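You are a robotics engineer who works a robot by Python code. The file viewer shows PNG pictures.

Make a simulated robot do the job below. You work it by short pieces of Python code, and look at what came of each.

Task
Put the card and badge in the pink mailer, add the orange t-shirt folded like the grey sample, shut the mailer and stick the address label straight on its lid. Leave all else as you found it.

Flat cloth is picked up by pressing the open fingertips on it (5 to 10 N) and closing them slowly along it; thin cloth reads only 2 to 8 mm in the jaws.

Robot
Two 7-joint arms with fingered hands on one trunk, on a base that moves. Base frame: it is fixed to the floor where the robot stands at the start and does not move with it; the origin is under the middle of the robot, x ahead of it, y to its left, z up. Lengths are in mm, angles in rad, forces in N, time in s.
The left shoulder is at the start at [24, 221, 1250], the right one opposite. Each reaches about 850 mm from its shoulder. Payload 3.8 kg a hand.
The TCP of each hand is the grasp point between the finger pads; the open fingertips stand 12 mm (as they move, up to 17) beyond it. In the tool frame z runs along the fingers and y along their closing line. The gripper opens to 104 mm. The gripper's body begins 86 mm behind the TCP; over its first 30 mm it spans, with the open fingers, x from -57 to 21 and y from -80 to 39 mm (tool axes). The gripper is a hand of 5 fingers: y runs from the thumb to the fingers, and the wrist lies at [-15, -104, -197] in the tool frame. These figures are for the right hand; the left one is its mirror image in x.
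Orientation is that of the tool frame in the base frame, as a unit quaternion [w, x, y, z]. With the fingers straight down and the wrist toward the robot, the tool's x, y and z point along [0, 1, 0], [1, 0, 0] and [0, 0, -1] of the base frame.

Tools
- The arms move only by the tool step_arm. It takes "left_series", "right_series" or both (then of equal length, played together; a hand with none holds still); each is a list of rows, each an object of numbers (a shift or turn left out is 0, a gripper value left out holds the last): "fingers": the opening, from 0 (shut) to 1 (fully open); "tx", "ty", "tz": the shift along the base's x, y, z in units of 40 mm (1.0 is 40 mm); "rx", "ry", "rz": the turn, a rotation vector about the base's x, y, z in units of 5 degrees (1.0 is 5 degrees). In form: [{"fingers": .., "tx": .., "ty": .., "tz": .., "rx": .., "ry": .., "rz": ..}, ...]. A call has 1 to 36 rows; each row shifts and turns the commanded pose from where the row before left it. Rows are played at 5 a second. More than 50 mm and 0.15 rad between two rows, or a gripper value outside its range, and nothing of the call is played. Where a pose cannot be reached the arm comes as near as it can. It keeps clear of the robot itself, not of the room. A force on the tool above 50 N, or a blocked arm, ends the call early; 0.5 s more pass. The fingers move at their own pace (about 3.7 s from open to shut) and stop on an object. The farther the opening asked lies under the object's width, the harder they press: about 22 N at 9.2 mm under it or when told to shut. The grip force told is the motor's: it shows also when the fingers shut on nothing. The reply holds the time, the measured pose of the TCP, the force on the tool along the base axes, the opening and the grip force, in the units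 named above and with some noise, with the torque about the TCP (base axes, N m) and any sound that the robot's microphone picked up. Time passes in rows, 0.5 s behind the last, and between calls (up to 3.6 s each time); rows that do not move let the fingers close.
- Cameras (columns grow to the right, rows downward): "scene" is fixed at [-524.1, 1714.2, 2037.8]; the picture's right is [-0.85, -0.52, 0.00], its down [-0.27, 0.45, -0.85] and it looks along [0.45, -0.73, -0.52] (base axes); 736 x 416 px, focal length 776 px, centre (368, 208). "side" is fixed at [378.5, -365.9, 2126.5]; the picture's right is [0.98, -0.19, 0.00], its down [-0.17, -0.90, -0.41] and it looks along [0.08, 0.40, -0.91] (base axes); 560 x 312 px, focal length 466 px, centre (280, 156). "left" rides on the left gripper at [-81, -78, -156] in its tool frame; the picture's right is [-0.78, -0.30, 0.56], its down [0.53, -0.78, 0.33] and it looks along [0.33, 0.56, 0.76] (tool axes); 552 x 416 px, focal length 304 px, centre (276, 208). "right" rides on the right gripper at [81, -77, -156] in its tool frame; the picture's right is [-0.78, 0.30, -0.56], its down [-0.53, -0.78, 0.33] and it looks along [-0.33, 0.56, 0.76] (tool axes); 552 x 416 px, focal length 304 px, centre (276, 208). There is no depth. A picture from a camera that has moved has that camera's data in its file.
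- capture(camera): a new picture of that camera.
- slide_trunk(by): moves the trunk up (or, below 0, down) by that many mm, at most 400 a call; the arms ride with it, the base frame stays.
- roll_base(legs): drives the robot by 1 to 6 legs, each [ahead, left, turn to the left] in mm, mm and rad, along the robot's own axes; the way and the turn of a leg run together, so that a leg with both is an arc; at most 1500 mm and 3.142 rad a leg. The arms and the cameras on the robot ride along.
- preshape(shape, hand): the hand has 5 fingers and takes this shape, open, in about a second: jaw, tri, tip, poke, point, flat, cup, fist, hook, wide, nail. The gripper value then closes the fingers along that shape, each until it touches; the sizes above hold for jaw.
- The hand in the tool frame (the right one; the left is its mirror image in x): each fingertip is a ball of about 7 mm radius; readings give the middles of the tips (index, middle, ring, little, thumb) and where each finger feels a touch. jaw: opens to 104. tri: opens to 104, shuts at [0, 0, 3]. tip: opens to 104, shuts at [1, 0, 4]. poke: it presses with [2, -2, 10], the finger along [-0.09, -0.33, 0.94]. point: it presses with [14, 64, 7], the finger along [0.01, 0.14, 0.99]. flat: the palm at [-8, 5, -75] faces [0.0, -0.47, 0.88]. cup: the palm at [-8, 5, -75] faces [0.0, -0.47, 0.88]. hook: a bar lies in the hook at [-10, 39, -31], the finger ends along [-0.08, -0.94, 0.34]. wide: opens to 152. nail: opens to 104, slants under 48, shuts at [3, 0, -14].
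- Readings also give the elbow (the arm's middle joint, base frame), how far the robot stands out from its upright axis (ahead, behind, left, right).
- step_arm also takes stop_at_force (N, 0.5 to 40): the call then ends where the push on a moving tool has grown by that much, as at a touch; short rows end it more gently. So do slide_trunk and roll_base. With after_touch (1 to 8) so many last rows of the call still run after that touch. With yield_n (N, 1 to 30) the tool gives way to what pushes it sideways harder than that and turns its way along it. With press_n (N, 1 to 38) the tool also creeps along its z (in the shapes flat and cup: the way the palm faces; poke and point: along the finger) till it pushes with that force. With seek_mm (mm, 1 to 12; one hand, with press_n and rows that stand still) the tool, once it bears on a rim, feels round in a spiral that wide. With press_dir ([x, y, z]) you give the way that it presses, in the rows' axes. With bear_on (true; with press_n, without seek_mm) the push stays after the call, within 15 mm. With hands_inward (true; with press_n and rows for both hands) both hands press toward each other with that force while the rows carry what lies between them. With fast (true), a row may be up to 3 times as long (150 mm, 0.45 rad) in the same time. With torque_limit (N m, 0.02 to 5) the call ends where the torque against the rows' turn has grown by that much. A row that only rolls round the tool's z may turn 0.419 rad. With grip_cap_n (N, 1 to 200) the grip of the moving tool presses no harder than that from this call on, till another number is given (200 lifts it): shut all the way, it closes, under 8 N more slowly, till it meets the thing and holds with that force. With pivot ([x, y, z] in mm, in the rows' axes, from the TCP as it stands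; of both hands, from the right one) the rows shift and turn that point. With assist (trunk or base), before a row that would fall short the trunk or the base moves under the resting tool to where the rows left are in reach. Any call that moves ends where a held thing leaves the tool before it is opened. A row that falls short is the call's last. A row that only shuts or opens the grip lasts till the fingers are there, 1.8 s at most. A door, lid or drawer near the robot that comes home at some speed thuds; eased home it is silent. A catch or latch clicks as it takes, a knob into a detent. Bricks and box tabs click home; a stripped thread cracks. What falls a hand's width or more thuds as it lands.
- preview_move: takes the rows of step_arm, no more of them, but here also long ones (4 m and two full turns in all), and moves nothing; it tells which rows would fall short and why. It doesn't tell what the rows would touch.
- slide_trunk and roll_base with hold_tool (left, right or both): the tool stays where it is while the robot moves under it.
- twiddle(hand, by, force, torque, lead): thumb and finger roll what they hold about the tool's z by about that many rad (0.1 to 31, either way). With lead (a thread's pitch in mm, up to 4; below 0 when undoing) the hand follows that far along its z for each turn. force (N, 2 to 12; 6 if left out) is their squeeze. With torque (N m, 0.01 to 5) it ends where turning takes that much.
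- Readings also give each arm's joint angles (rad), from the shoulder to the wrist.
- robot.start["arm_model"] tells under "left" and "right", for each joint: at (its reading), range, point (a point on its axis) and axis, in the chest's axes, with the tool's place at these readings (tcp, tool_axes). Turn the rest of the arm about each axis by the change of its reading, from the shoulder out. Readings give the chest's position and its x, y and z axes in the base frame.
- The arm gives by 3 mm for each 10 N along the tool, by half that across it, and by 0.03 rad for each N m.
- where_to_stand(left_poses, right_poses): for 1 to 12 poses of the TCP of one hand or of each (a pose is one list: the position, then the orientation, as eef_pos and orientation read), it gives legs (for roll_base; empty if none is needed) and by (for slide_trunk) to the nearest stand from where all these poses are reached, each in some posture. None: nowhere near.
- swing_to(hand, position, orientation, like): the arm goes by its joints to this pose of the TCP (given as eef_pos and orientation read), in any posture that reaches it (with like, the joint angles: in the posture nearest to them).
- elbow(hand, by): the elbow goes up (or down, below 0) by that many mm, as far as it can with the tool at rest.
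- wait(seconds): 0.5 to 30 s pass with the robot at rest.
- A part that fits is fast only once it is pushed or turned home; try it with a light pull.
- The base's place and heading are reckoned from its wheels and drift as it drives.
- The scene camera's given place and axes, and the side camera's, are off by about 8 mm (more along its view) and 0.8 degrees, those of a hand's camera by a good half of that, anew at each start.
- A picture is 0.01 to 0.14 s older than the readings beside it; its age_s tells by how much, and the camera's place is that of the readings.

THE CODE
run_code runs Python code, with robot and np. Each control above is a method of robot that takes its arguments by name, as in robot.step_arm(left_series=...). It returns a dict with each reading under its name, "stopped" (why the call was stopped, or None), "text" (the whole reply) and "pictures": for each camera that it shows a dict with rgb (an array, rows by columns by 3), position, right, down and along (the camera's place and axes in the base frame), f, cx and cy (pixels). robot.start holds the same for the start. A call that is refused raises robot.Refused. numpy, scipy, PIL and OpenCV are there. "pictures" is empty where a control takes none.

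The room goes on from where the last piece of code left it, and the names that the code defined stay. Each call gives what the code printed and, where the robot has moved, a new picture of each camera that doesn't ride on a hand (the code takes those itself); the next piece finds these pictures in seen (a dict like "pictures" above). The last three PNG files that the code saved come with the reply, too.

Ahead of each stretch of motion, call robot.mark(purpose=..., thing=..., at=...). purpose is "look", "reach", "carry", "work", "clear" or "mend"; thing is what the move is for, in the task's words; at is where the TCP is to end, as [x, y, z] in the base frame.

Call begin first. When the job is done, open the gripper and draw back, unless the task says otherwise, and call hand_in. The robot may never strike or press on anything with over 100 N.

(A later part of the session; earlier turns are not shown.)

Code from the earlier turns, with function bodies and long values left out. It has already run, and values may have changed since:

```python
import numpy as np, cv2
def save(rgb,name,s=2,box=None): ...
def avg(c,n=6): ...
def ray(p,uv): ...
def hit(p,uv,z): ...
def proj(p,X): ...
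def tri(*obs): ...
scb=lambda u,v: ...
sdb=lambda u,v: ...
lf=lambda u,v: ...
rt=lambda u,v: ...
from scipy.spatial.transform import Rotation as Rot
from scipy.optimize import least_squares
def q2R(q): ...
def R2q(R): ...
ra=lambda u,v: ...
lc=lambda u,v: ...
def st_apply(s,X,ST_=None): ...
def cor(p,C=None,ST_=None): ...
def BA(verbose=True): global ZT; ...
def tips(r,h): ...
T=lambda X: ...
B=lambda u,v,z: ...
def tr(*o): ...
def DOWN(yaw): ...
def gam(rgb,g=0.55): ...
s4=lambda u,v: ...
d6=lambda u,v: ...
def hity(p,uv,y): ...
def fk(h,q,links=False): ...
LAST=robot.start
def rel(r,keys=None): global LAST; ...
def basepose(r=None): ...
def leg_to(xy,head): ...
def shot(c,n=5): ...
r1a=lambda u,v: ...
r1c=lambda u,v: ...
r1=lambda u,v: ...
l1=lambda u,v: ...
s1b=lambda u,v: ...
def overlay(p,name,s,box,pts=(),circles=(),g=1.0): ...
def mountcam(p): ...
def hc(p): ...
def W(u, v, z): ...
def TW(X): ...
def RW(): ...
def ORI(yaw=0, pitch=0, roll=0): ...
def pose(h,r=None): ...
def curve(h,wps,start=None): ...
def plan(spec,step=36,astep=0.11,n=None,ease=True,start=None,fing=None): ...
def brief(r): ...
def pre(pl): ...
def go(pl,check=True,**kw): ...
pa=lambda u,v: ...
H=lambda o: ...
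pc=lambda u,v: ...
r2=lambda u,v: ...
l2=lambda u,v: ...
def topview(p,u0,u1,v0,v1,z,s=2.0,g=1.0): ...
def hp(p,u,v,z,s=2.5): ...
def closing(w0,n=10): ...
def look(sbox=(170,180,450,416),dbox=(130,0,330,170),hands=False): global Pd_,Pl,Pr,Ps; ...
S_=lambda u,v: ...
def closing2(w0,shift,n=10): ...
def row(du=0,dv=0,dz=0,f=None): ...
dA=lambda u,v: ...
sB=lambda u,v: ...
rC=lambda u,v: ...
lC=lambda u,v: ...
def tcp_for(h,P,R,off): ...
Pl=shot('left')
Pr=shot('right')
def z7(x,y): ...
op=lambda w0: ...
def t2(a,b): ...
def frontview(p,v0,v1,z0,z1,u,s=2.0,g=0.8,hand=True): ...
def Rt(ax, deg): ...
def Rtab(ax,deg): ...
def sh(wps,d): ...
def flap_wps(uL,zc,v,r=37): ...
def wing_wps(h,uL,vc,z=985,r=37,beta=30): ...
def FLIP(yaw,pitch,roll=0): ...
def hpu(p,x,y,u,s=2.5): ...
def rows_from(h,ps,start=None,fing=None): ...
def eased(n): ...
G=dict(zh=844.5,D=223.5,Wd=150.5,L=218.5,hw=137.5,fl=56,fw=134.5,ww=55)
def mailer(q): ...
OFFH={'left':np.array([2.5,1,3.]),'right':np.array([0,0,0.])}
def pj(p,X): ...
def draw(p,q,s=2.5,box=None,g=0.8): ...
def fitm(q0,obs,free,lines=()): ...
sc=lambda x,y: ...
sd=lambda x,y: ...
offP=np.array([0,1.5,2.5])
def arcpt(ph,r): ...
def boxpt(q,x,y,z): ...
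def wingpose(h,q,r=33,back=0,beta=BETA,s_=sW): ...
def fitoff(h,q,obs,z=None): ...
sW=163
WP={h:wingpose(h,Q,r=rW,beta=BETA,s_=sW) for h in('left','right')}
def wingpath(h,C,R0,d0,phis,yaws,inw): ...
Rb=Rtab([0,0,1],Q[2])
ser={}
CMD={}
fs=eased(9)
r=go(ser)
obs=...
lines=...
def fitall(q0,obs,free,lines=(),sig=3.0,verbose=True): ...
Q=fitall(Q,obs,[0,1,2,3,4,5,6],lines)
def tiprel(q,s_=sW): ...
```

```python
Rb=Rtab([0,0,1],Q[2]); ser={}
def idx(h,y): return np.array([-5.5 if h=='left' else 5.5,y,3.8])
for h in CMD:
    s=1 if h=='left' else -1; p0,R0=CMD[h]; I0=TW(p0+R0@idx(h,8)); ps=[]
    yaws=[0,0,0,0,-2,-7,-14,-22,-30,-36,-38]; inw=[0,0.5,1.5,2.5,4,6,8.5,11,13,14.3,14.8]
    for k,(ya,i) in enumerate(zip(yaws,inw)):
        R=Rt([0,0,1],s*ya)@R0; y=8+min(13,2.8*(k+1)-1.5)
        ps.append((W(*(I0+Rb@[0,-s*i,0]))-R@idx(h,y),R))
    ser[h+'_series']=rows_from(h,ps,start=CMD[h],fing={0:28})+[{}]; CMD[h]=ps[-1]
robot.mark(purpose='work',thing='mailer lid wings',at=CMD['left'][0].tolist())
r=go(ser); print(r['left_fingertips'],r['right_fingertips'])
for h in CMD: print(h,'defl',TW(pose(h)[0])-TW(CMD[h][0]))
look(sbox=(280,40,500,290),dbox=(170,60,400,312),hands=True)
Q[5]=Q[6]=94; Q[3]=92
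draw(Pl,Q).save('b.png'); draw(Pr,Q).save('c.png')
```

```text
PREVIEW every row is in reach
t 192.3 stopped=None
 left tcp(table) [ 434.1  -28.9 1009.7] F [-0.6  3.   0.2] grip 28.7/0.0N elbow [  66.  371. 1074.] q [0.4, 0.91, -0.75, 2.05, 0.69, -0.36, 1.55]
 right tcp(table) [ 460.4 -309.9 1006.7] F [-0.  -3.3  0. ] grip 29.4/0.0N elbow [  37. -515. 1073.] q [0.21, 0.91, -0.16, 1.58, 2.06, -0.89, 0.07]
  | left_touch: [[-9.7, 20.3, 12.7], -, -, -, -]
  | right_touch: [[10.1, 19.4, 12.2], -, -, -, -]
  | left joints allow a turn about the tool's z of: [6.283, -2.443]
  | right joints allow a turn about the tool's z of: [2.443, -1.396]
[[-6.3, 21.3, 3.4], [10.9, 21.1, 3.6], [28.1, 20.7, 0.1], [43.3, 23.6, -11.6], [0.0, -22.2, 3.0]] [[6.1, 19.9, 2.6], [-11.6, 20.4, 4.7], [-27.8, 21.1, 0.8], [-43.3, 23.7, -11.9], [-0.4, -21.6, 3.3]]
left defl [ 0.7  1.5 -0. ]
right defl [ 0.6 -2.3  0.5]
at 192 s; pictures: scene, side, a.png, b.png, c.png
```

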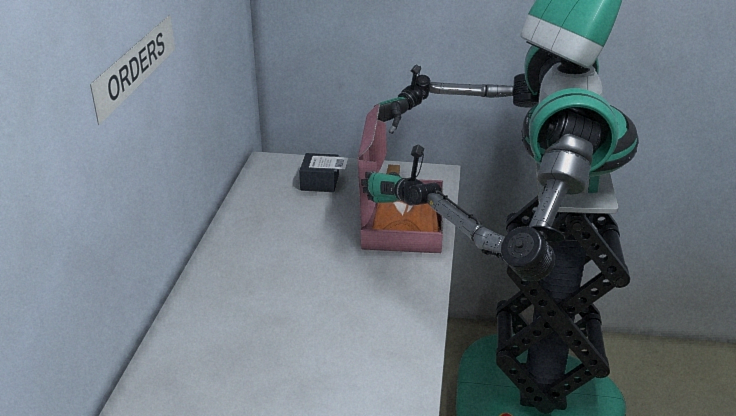

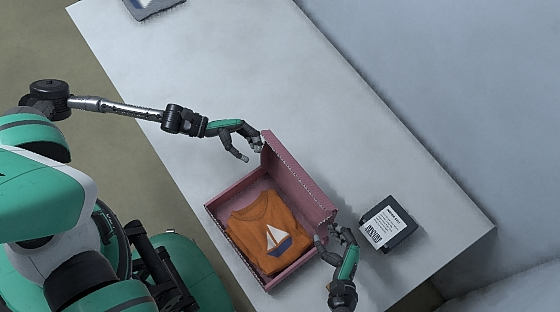

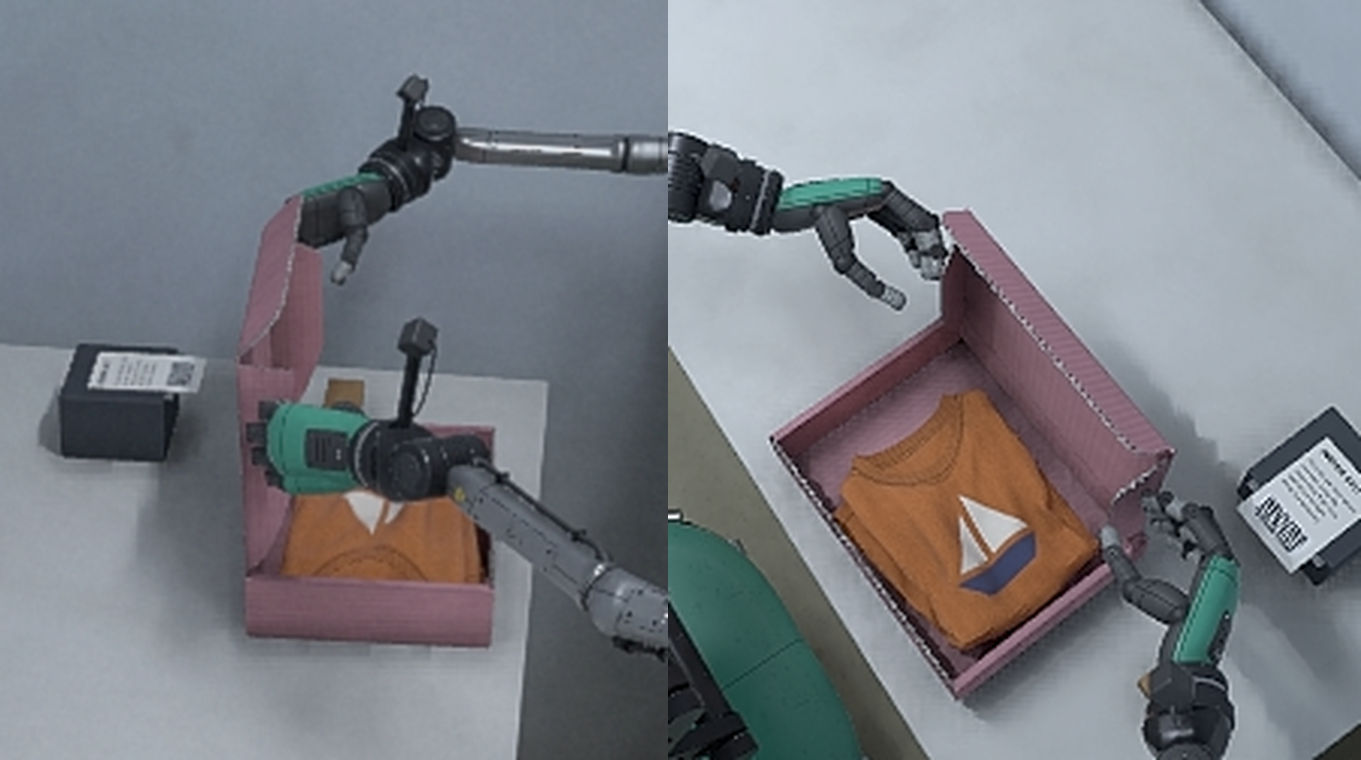

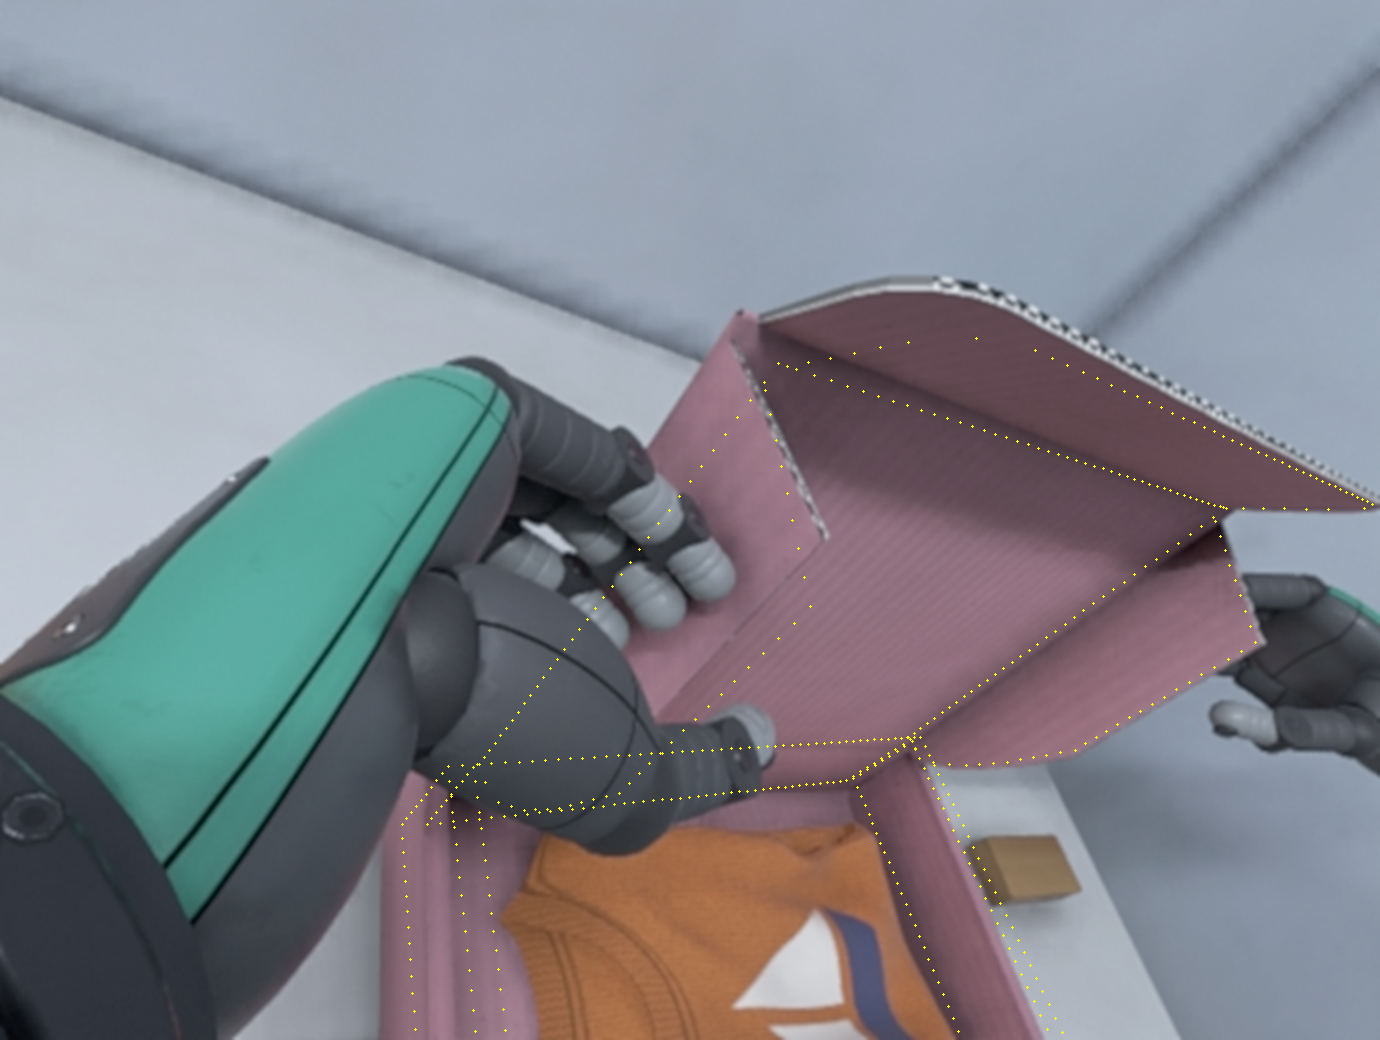

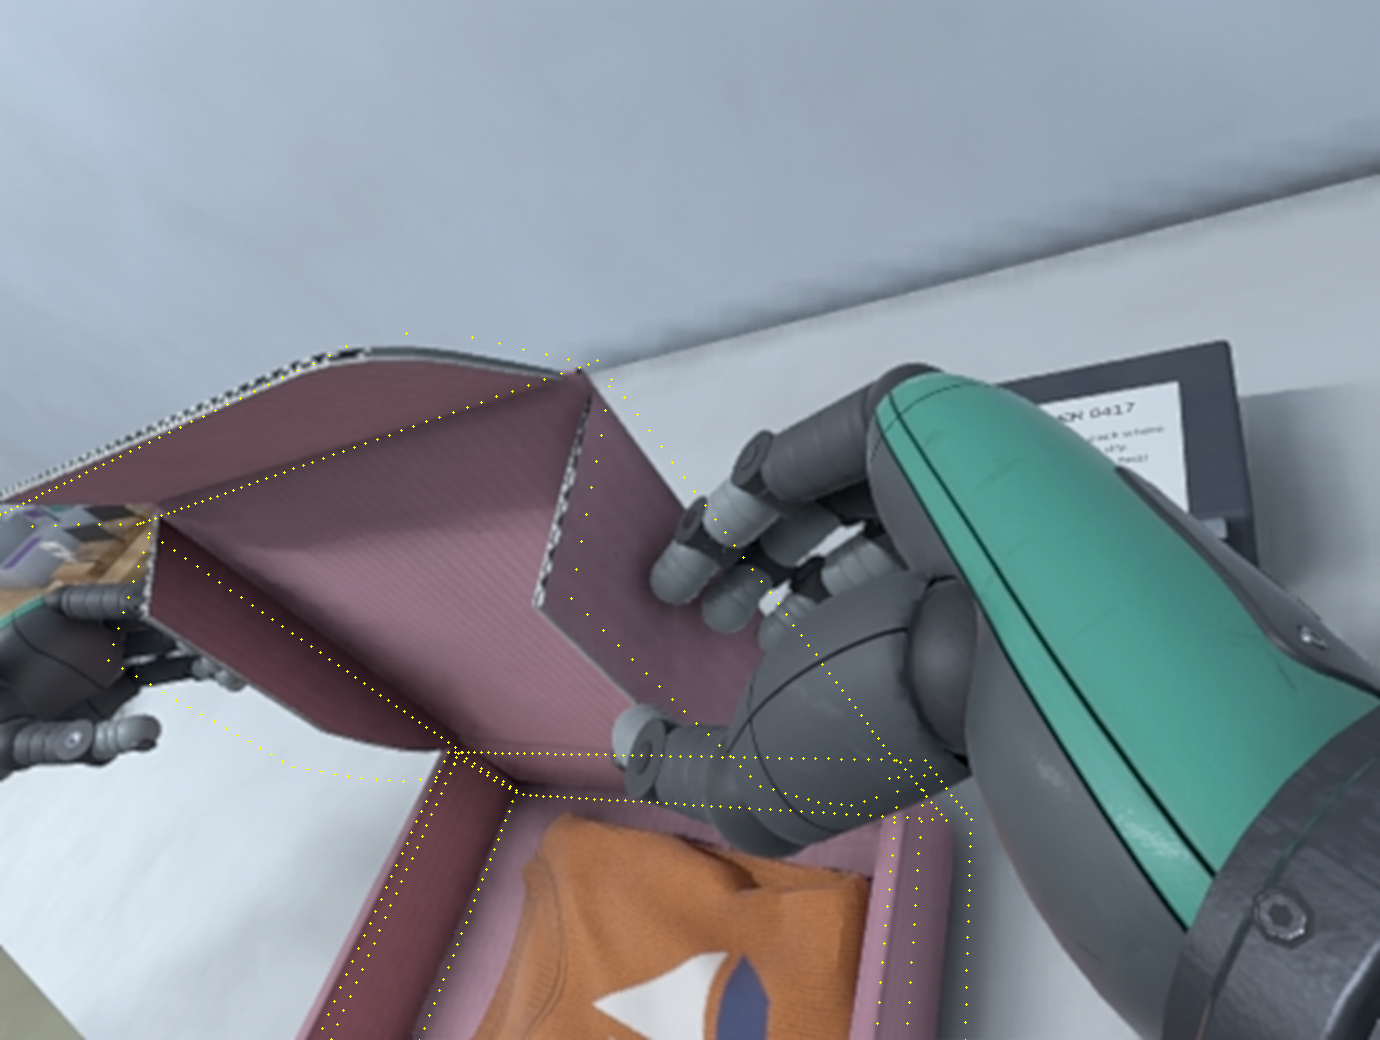

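```python
obs=[(Pl,'cL',(742,322),2.5),(Pl,'wL1',(828,537),2.5),(Pl,'wR1',(1262,643),2.5),(Pl,'cR',(1226,514),2.5),(Pl,'FRf',(853,788),2.5),
     (Pr,'cR',(578,378),2.5),(Pr,'wR1',(538,605),2.5),(Pr,'wL1',(148,616),2.5),(Pr,'cL',(157,514),2.5),(Pr,'FLf',(516,782),2.5),(Pr,'wL2',(325,732),2.5),
     (Ps,'NLt',sc(492,585),1),(Ps,'NLb',sc(490,646),1),(Ps,'FLb',sc(247,636),1),(Pd_,'NLt',sd(770,440),1),(Pd_,'NRt',sd(957,696),1),(Pd_,'cL',sd(967,210),1),(Pd_,'cR',sd(1173,451),1)]
lines=[(Pl,('fL3','fR3'),(1200,405),2.5),(Pr,('fL3','fR3'),(150,432),2.5)]
Q=fitall(Q,obs,[0,1,2,3,4,5,6],lines); tiprel(Q)
draw(Pl,Q).save('b.png'); draw(Pr,Q).save('c.png'); draw(Pd_,Q,5,(190,100,380,312)).save('a.png')
```

```text
q [ 489.8 -154.5    3.2   93.3   42.2  119.9   91.5] off [ 3.2 -4.8  2.4] [ 0.9  2.4 -2.9]
res [ 0.6 -1.2  0.3  1.6 -0.8  0.6  0.2 -1.9 -3.2  1.3 -1.4 -0.9  0.3  0.8  1.2  0.9 -1.7 -3.7  1.9 -0.6  0.1  0.8  1.4  1.7  0.6  0.7  0.5 -0.1 -0.5 -0.8  0.8
 -0.2  1.7 -0.9  3.5  1.   0.2 -0.2]
left (s,w,out) [[165.3, 39.4, -7.7], [149.3, 39.2, -1.5], [134.6, 39.5, 8.1], [124.9, 37.4, 24.8], [157.2, 82.6, -8.4]]
right (s,w,out) [[168.4, 29.0, 13.6], [151.3, 27.5, 18.3], [137.8, 26.0, 28.0], [128.4, 22.9, 45.7], [159.7, 70.1, 15.3]]
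at 192 s; pictures: b.png, c.png, a.png
```

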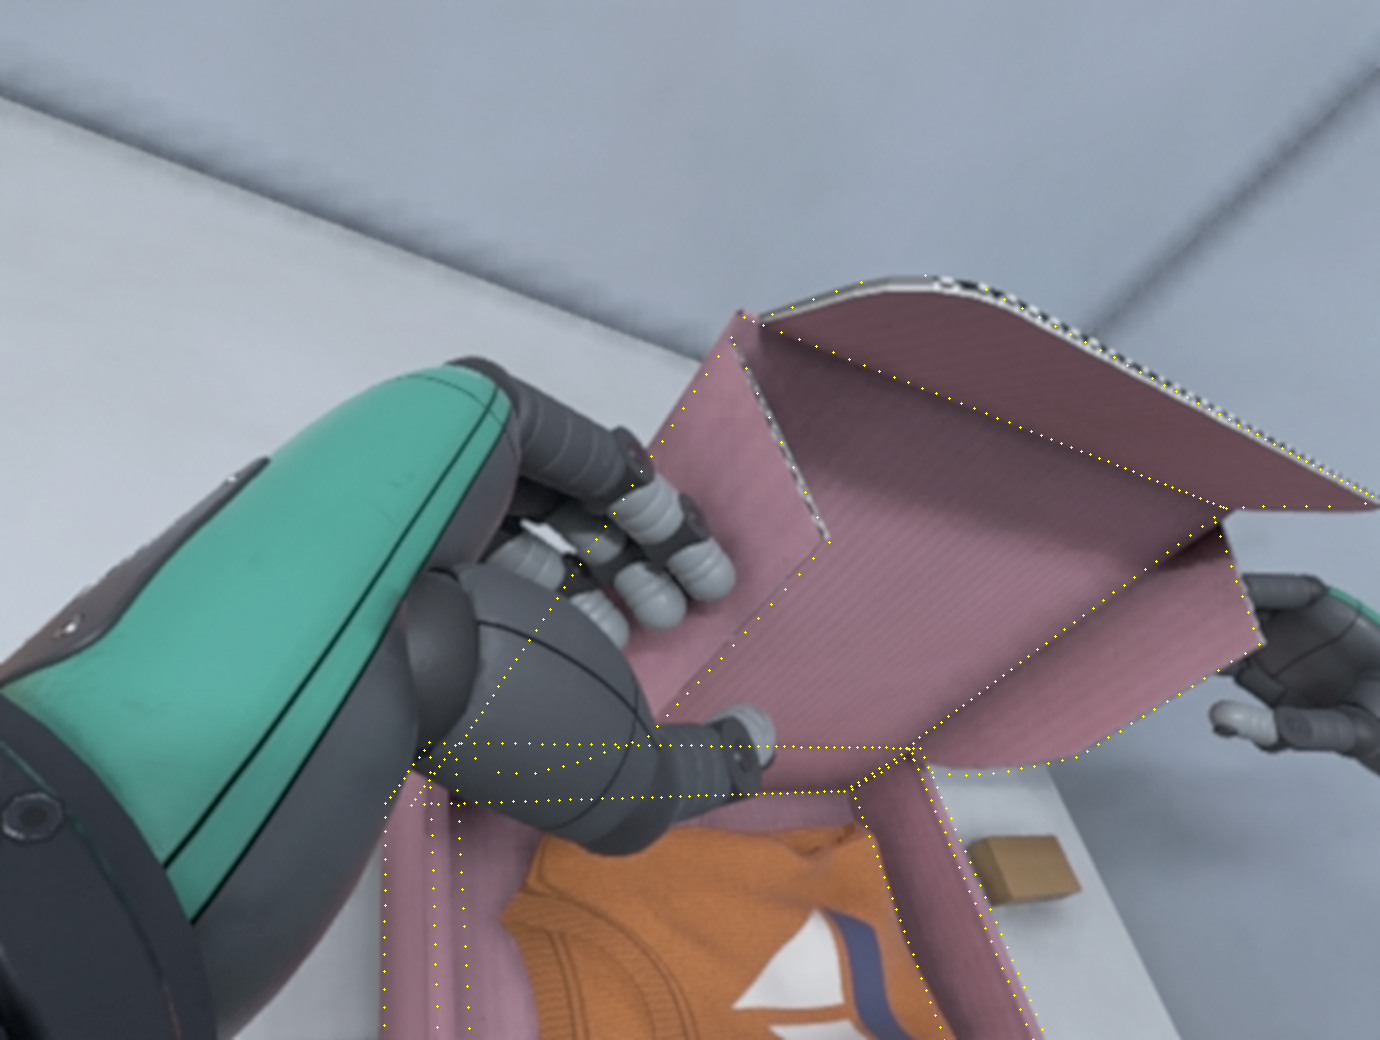

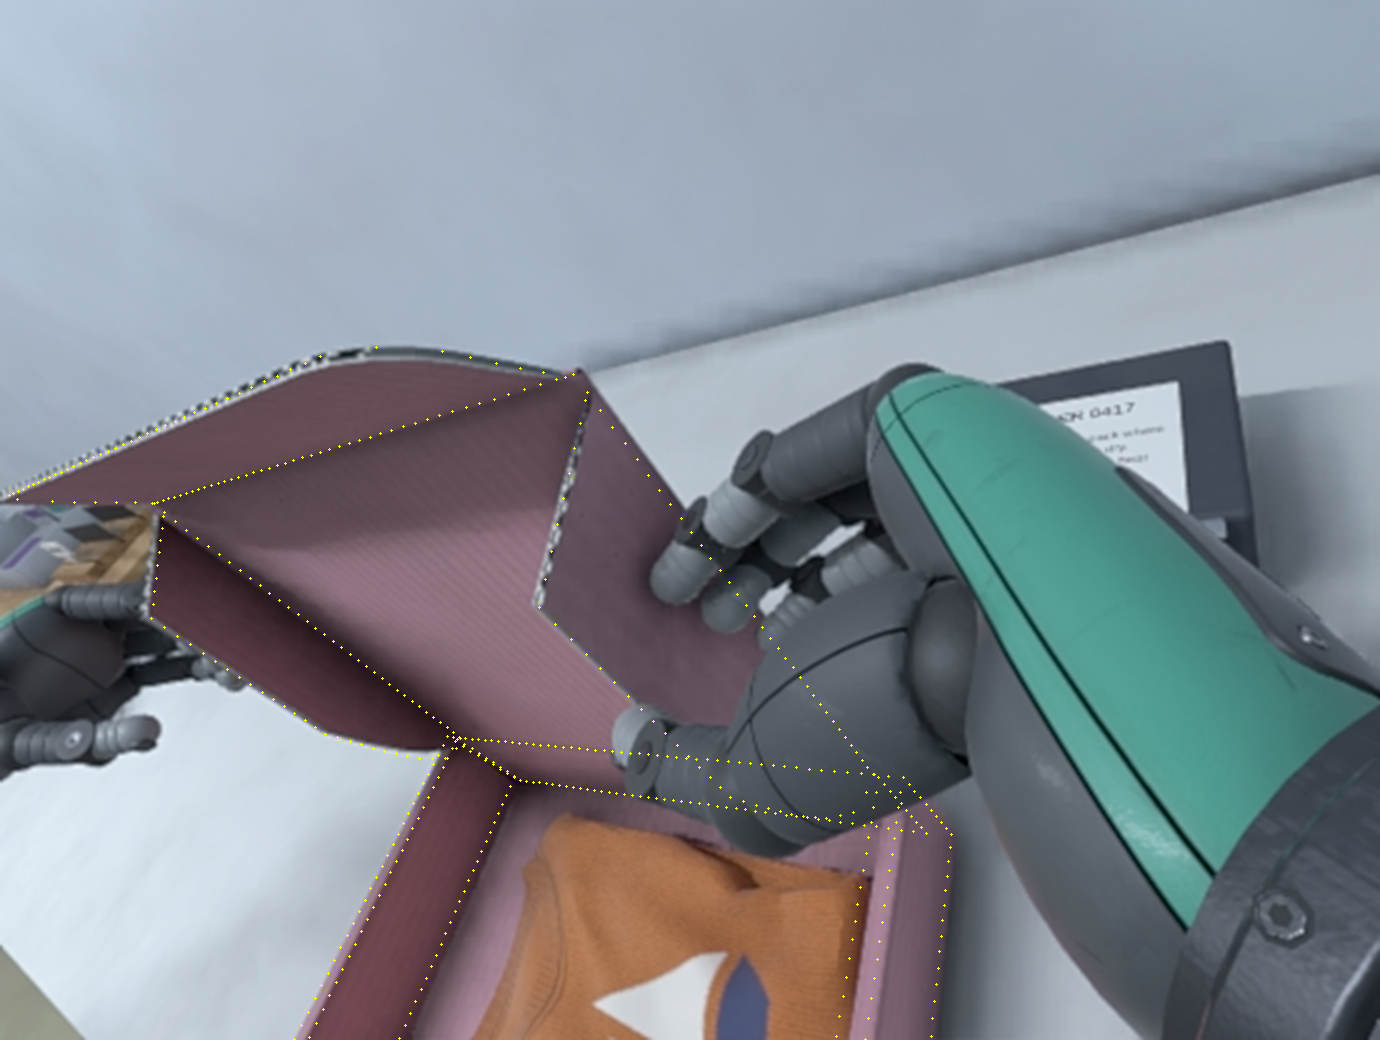

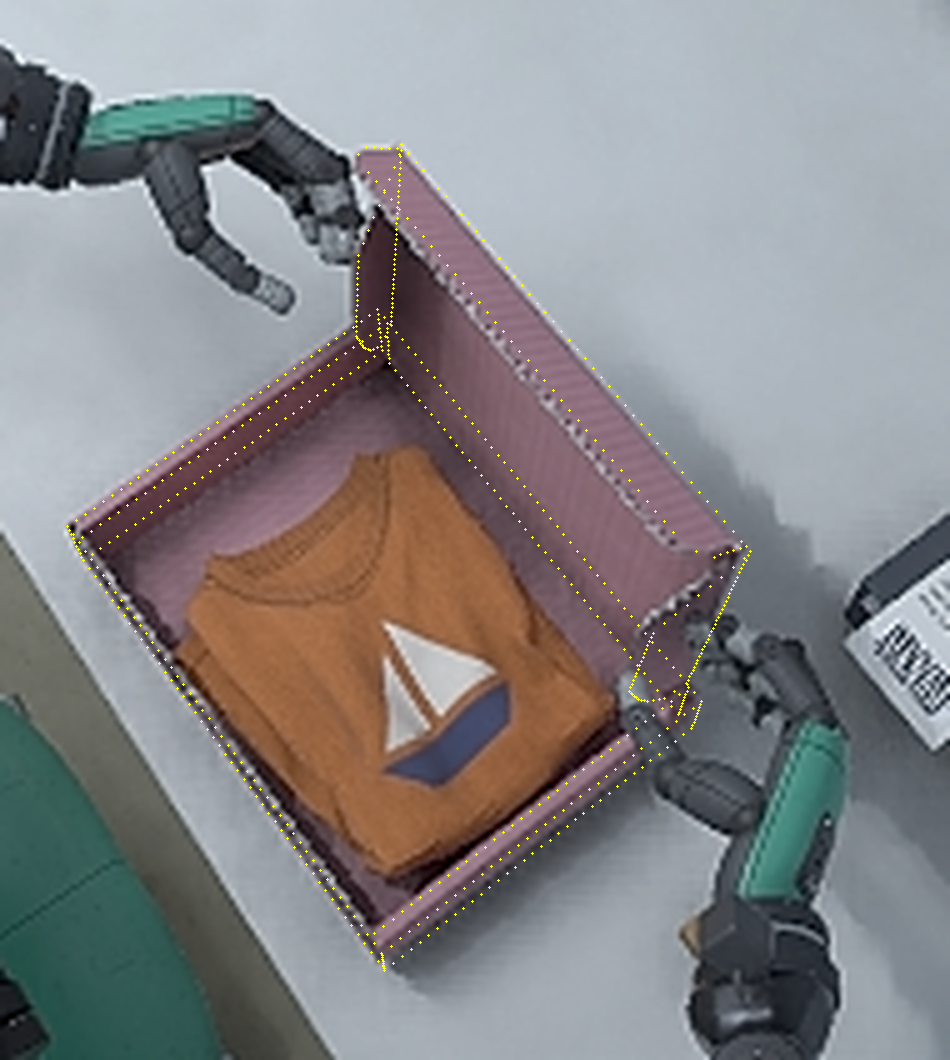

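```python
def lower(q,th0,th1,n,inw={'left':0,'right':0}):
    ser={}; ax=Rtab([0,0,1],q[2])@[0,1,0]
    for h in CMD:
        s=1 if h=='left' else -1; p0,R0=CMD[h]; o=idx(h,21)+[0,0,4]; I0=TW(p0+R0@o); Hn=boxpt(q,0,0,G['zh'])+OFFH[h]; ps=[]
        for f in eased(n):
            I=Hn+Rtab(ax,(th1-th0)*f)@(I0-Hn)-s*ax*inw[h]*min(1,3*f); ps.append((W(*I)-R0@o,R0))
        ser[h+'_series']=rows_from(h,ps,start=CMD[h]); CMD[h]=ps[-1]
    return ser
C0=dict(CMD); ser=lower(Q,93.3,55,8,{'left':0,'right':1.5}); print([TW(CMD[h][0]) for h in CMD])
robot.mark(purpose='work',thing='mailer lid',at=CMD['left'][0].tolist())
r=go(ser)
if r is None: CMD.update(C0)
look(sbox=(280,60,500,290),dbox=(170,80,400,312),hands=True)
Q[3]=55
draw(Pl,Q).save('b.png'); draw(Pr,Q).save('c.png')
```

```text
[array([337.9, -35.7, 955.2]), array([ 360.5, -311.7,  958.7])]
PREVIEW every row is in reach
t 194.5 stopped=None
 left tcp(table) [338.4 -35.9 955.6] F [-0.  -0.1 -0.1] grip 30.1/0.1N elbow [ -23.  367. 1049.] q [-0.08, 0.88, -0.56, 2.22, 0.36, -0.29, 1.6]
 right tcp(table) [ 360.8 -312.2  959.3] F [-0.4  0.3  0.3] grip 30.1/0.1N elbow [ -57. -520. 1073.] q [-0.32, 0.9, 0.13, 1.82, 2.15, -0.83, -0.11]
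  | left joints allow a turn about the tool's z of: [6.283, -2.269]
  | right joints allow a turn about the tool's z of: [3.316, -1.745]
at 194 s; pictures: scene, side, a.png, b.png, c.png
```

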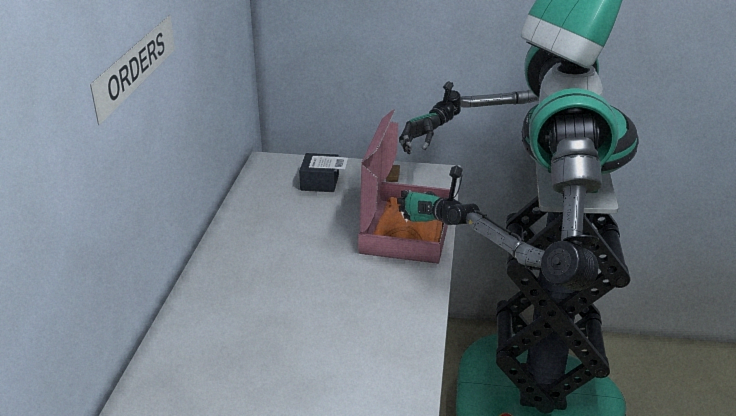

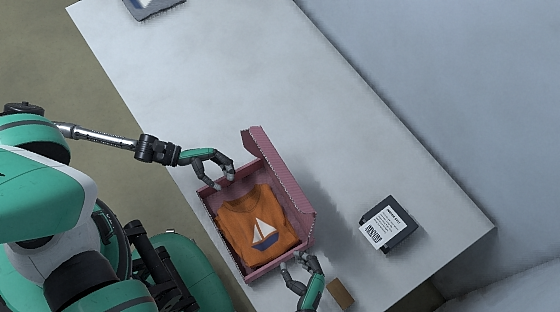

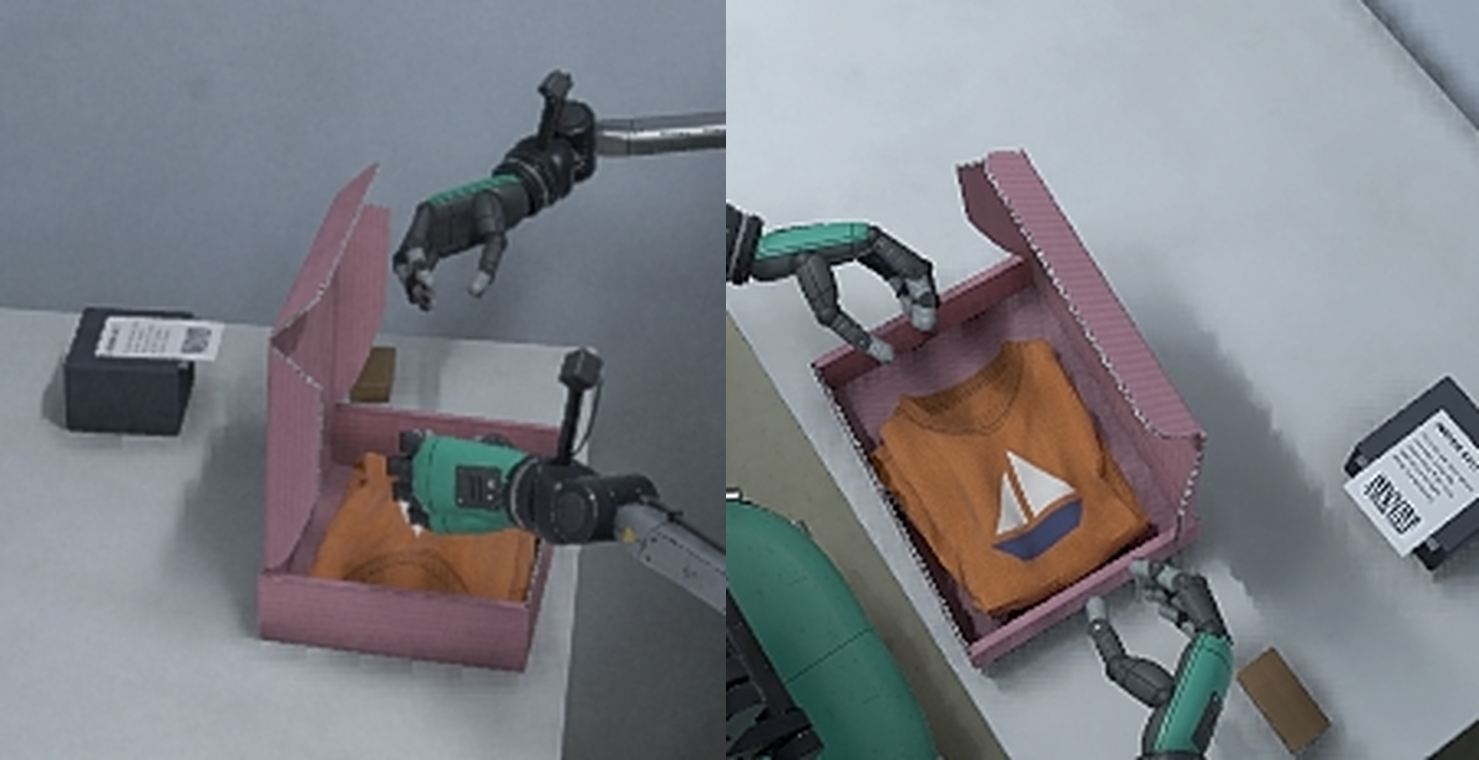

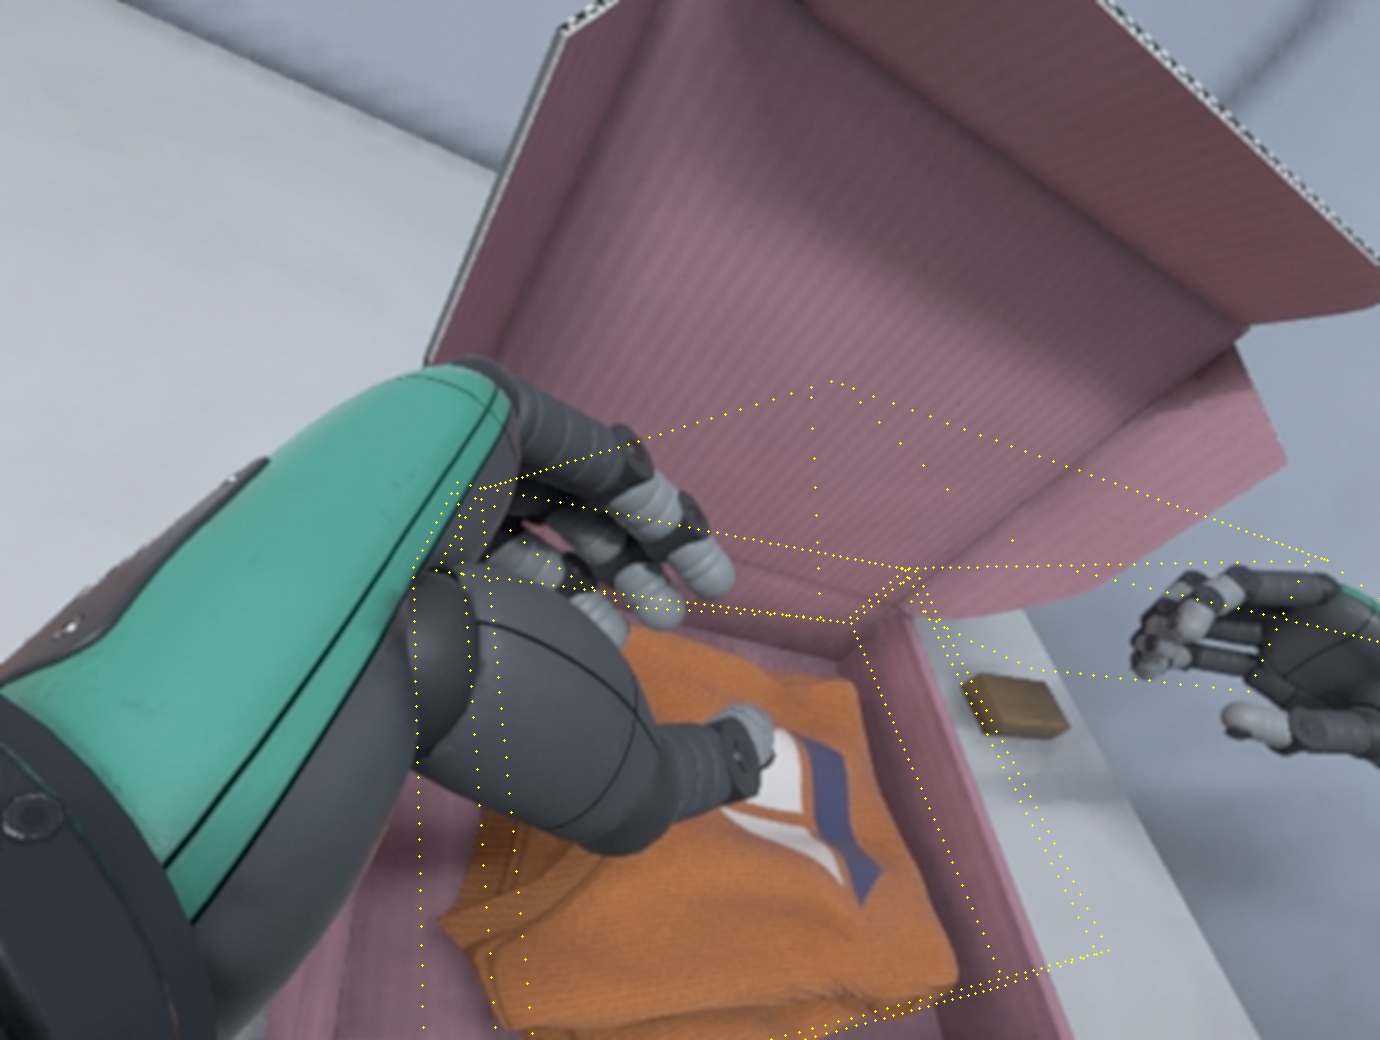

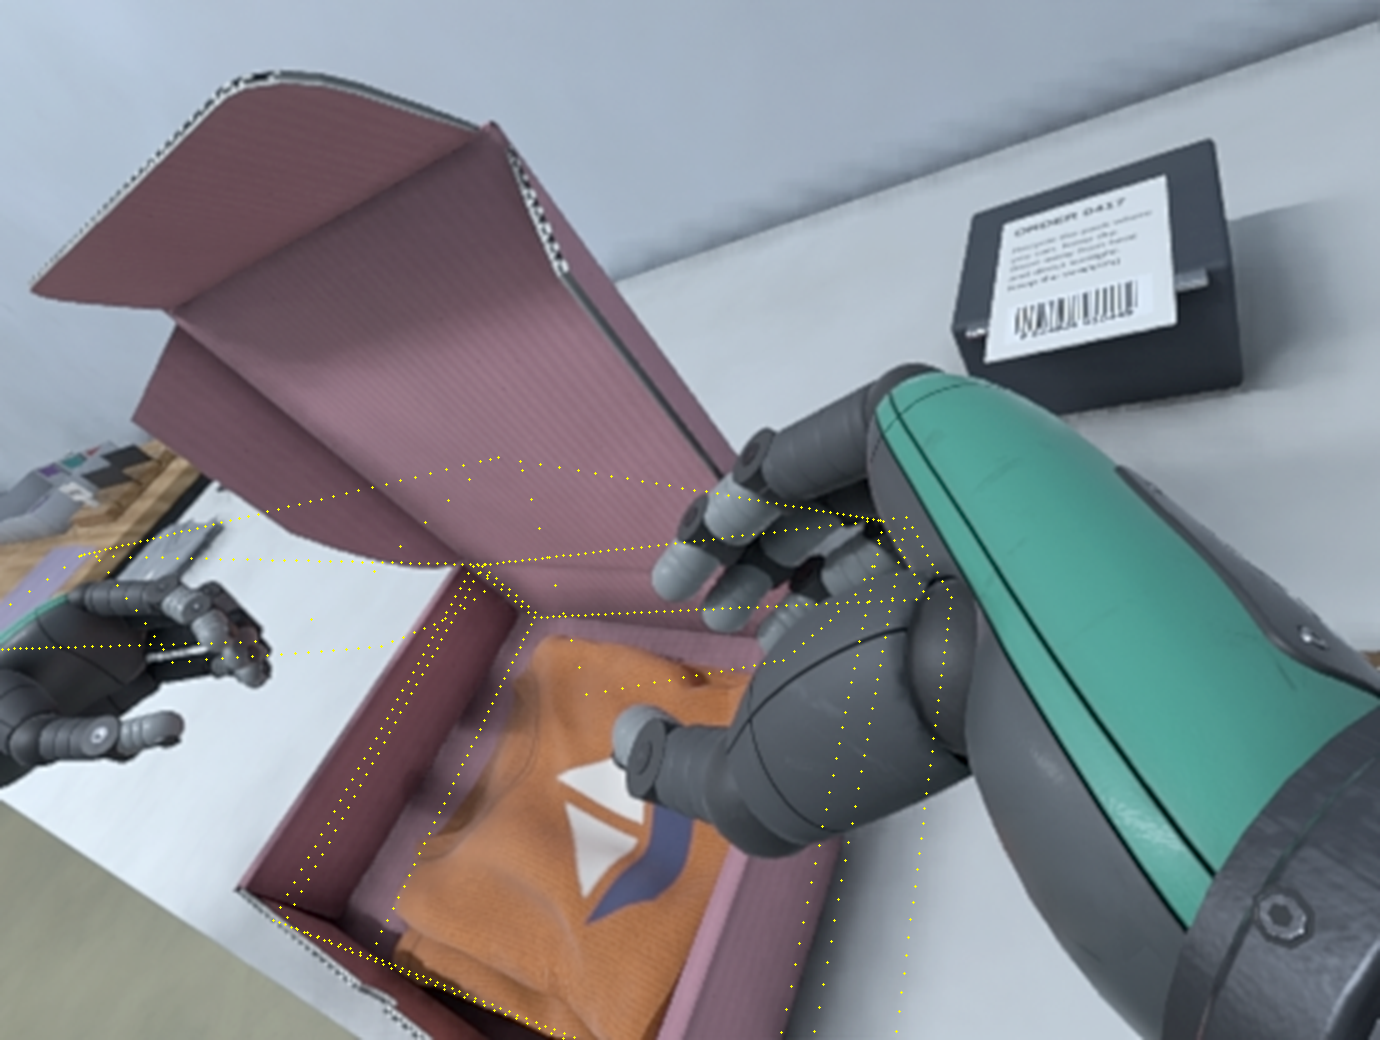

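```python
sc=lambda x,y:(280+x/3.304,60+y/3.304); sd=lambda x,y:(170+(x-726)/3.276,80+y/3.276)
obs=[(Pl,'wL1',(566,40),2.5),(Pl,'wR1',(1286,462),2.5),(Pl,'cR',(1249,330),2.5),(Pl,'FRf',(838,664),2.5),(Pl,'wL2',(432,360),2.5),
     (Pr,'cR',(487,130),2.5),(Pr,'wR1',(563,272),2.5),(Pr,'wL1',(134,418),2.5),(Pr,'cL',(167,311),2.5),(Pr,'FLf',(537,617),2.5),(Pr,'wL2',(290,531),2.5),(Pr,'NLt',(236,889),2.5),
     (Ps,'NLt',sc(527,603),1),(Ps,'NLb',sc(524,670),1),(Ps,'FLb',sc(261,636),1),(Pd_,'NLt',sd(811,366),1),(Pd_,'NRt',sd(976,665),1),(Pd_,'cL',sd(1022,151),1),(Pd_,'cR',sd(1204,436),1),(Pd_,'wL1',sd(959,167),1)]
lines=[(Pl,('fL3','fR3'),(1240,132),2.5),(Pr,('fL3','fR3'),(130,195),2.5)]
Q=fitall([475,-150,-5,86,42,55,55],obs,[0,1,2,3,4,5,6],lines); tiprel(Q)
P=mailer(Q); print({k:P[k].round().tolist() for k in('NLb','NRb','FLb','FRb')})
draw(Pl,Q).save('b.png'); draw(Pr,Q).save('c.png'); draw(Pd_,Q,5,(180,100,380,312)).save('a.png')
```

```text
q [ 474.9 -134.1   -4.    89.    43.4   59.5   49. ] off [ 2.3 -4.9  3.4] [ 1.   2.1 -0.5]
res [-0.1 -0.5  0.9  0.8 -0.2 -0.1 -0.2 -1.3 -0.3  0.3  0.3 -1.2  0.6  0.5  0.2  1.7  0.2  0.6 -6.  -2.1  0.5  1.5 -0.4 -0.5  1.   1.2  0.6  0.2  0.2  1.   0.6
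 -0.4 -0.7 -0.7  1.6 -0.1  3.5  2.  -0.  -0.2 -0.6  0.6]
left (s,w,out) [[114.4, 121.5, -45.4], [98.4, 123.3, -39.4], [83.8, 125.9, -29.9], [74.1, 126.5, -13.2], [109.5, 164.8, -51.4]]
right (s,w,out) [[120.8, 80.0, 41.7], [104.2, 80.2, 47.7], [90.6, 78.6, 57.2], [81.0, 73.9, 74.4], [115.8, 122.1, 50.1]]
{'NLb': [262.0, 32.0, 779.0], 'NRb': [241.0, -269.0, 779.0], 'FLb': [486.0, 16.0, 779.0], 'FRb': [465.0, -284.0, 779.0]}
at 194 s; pictures: b.png, c.png, a.png
```

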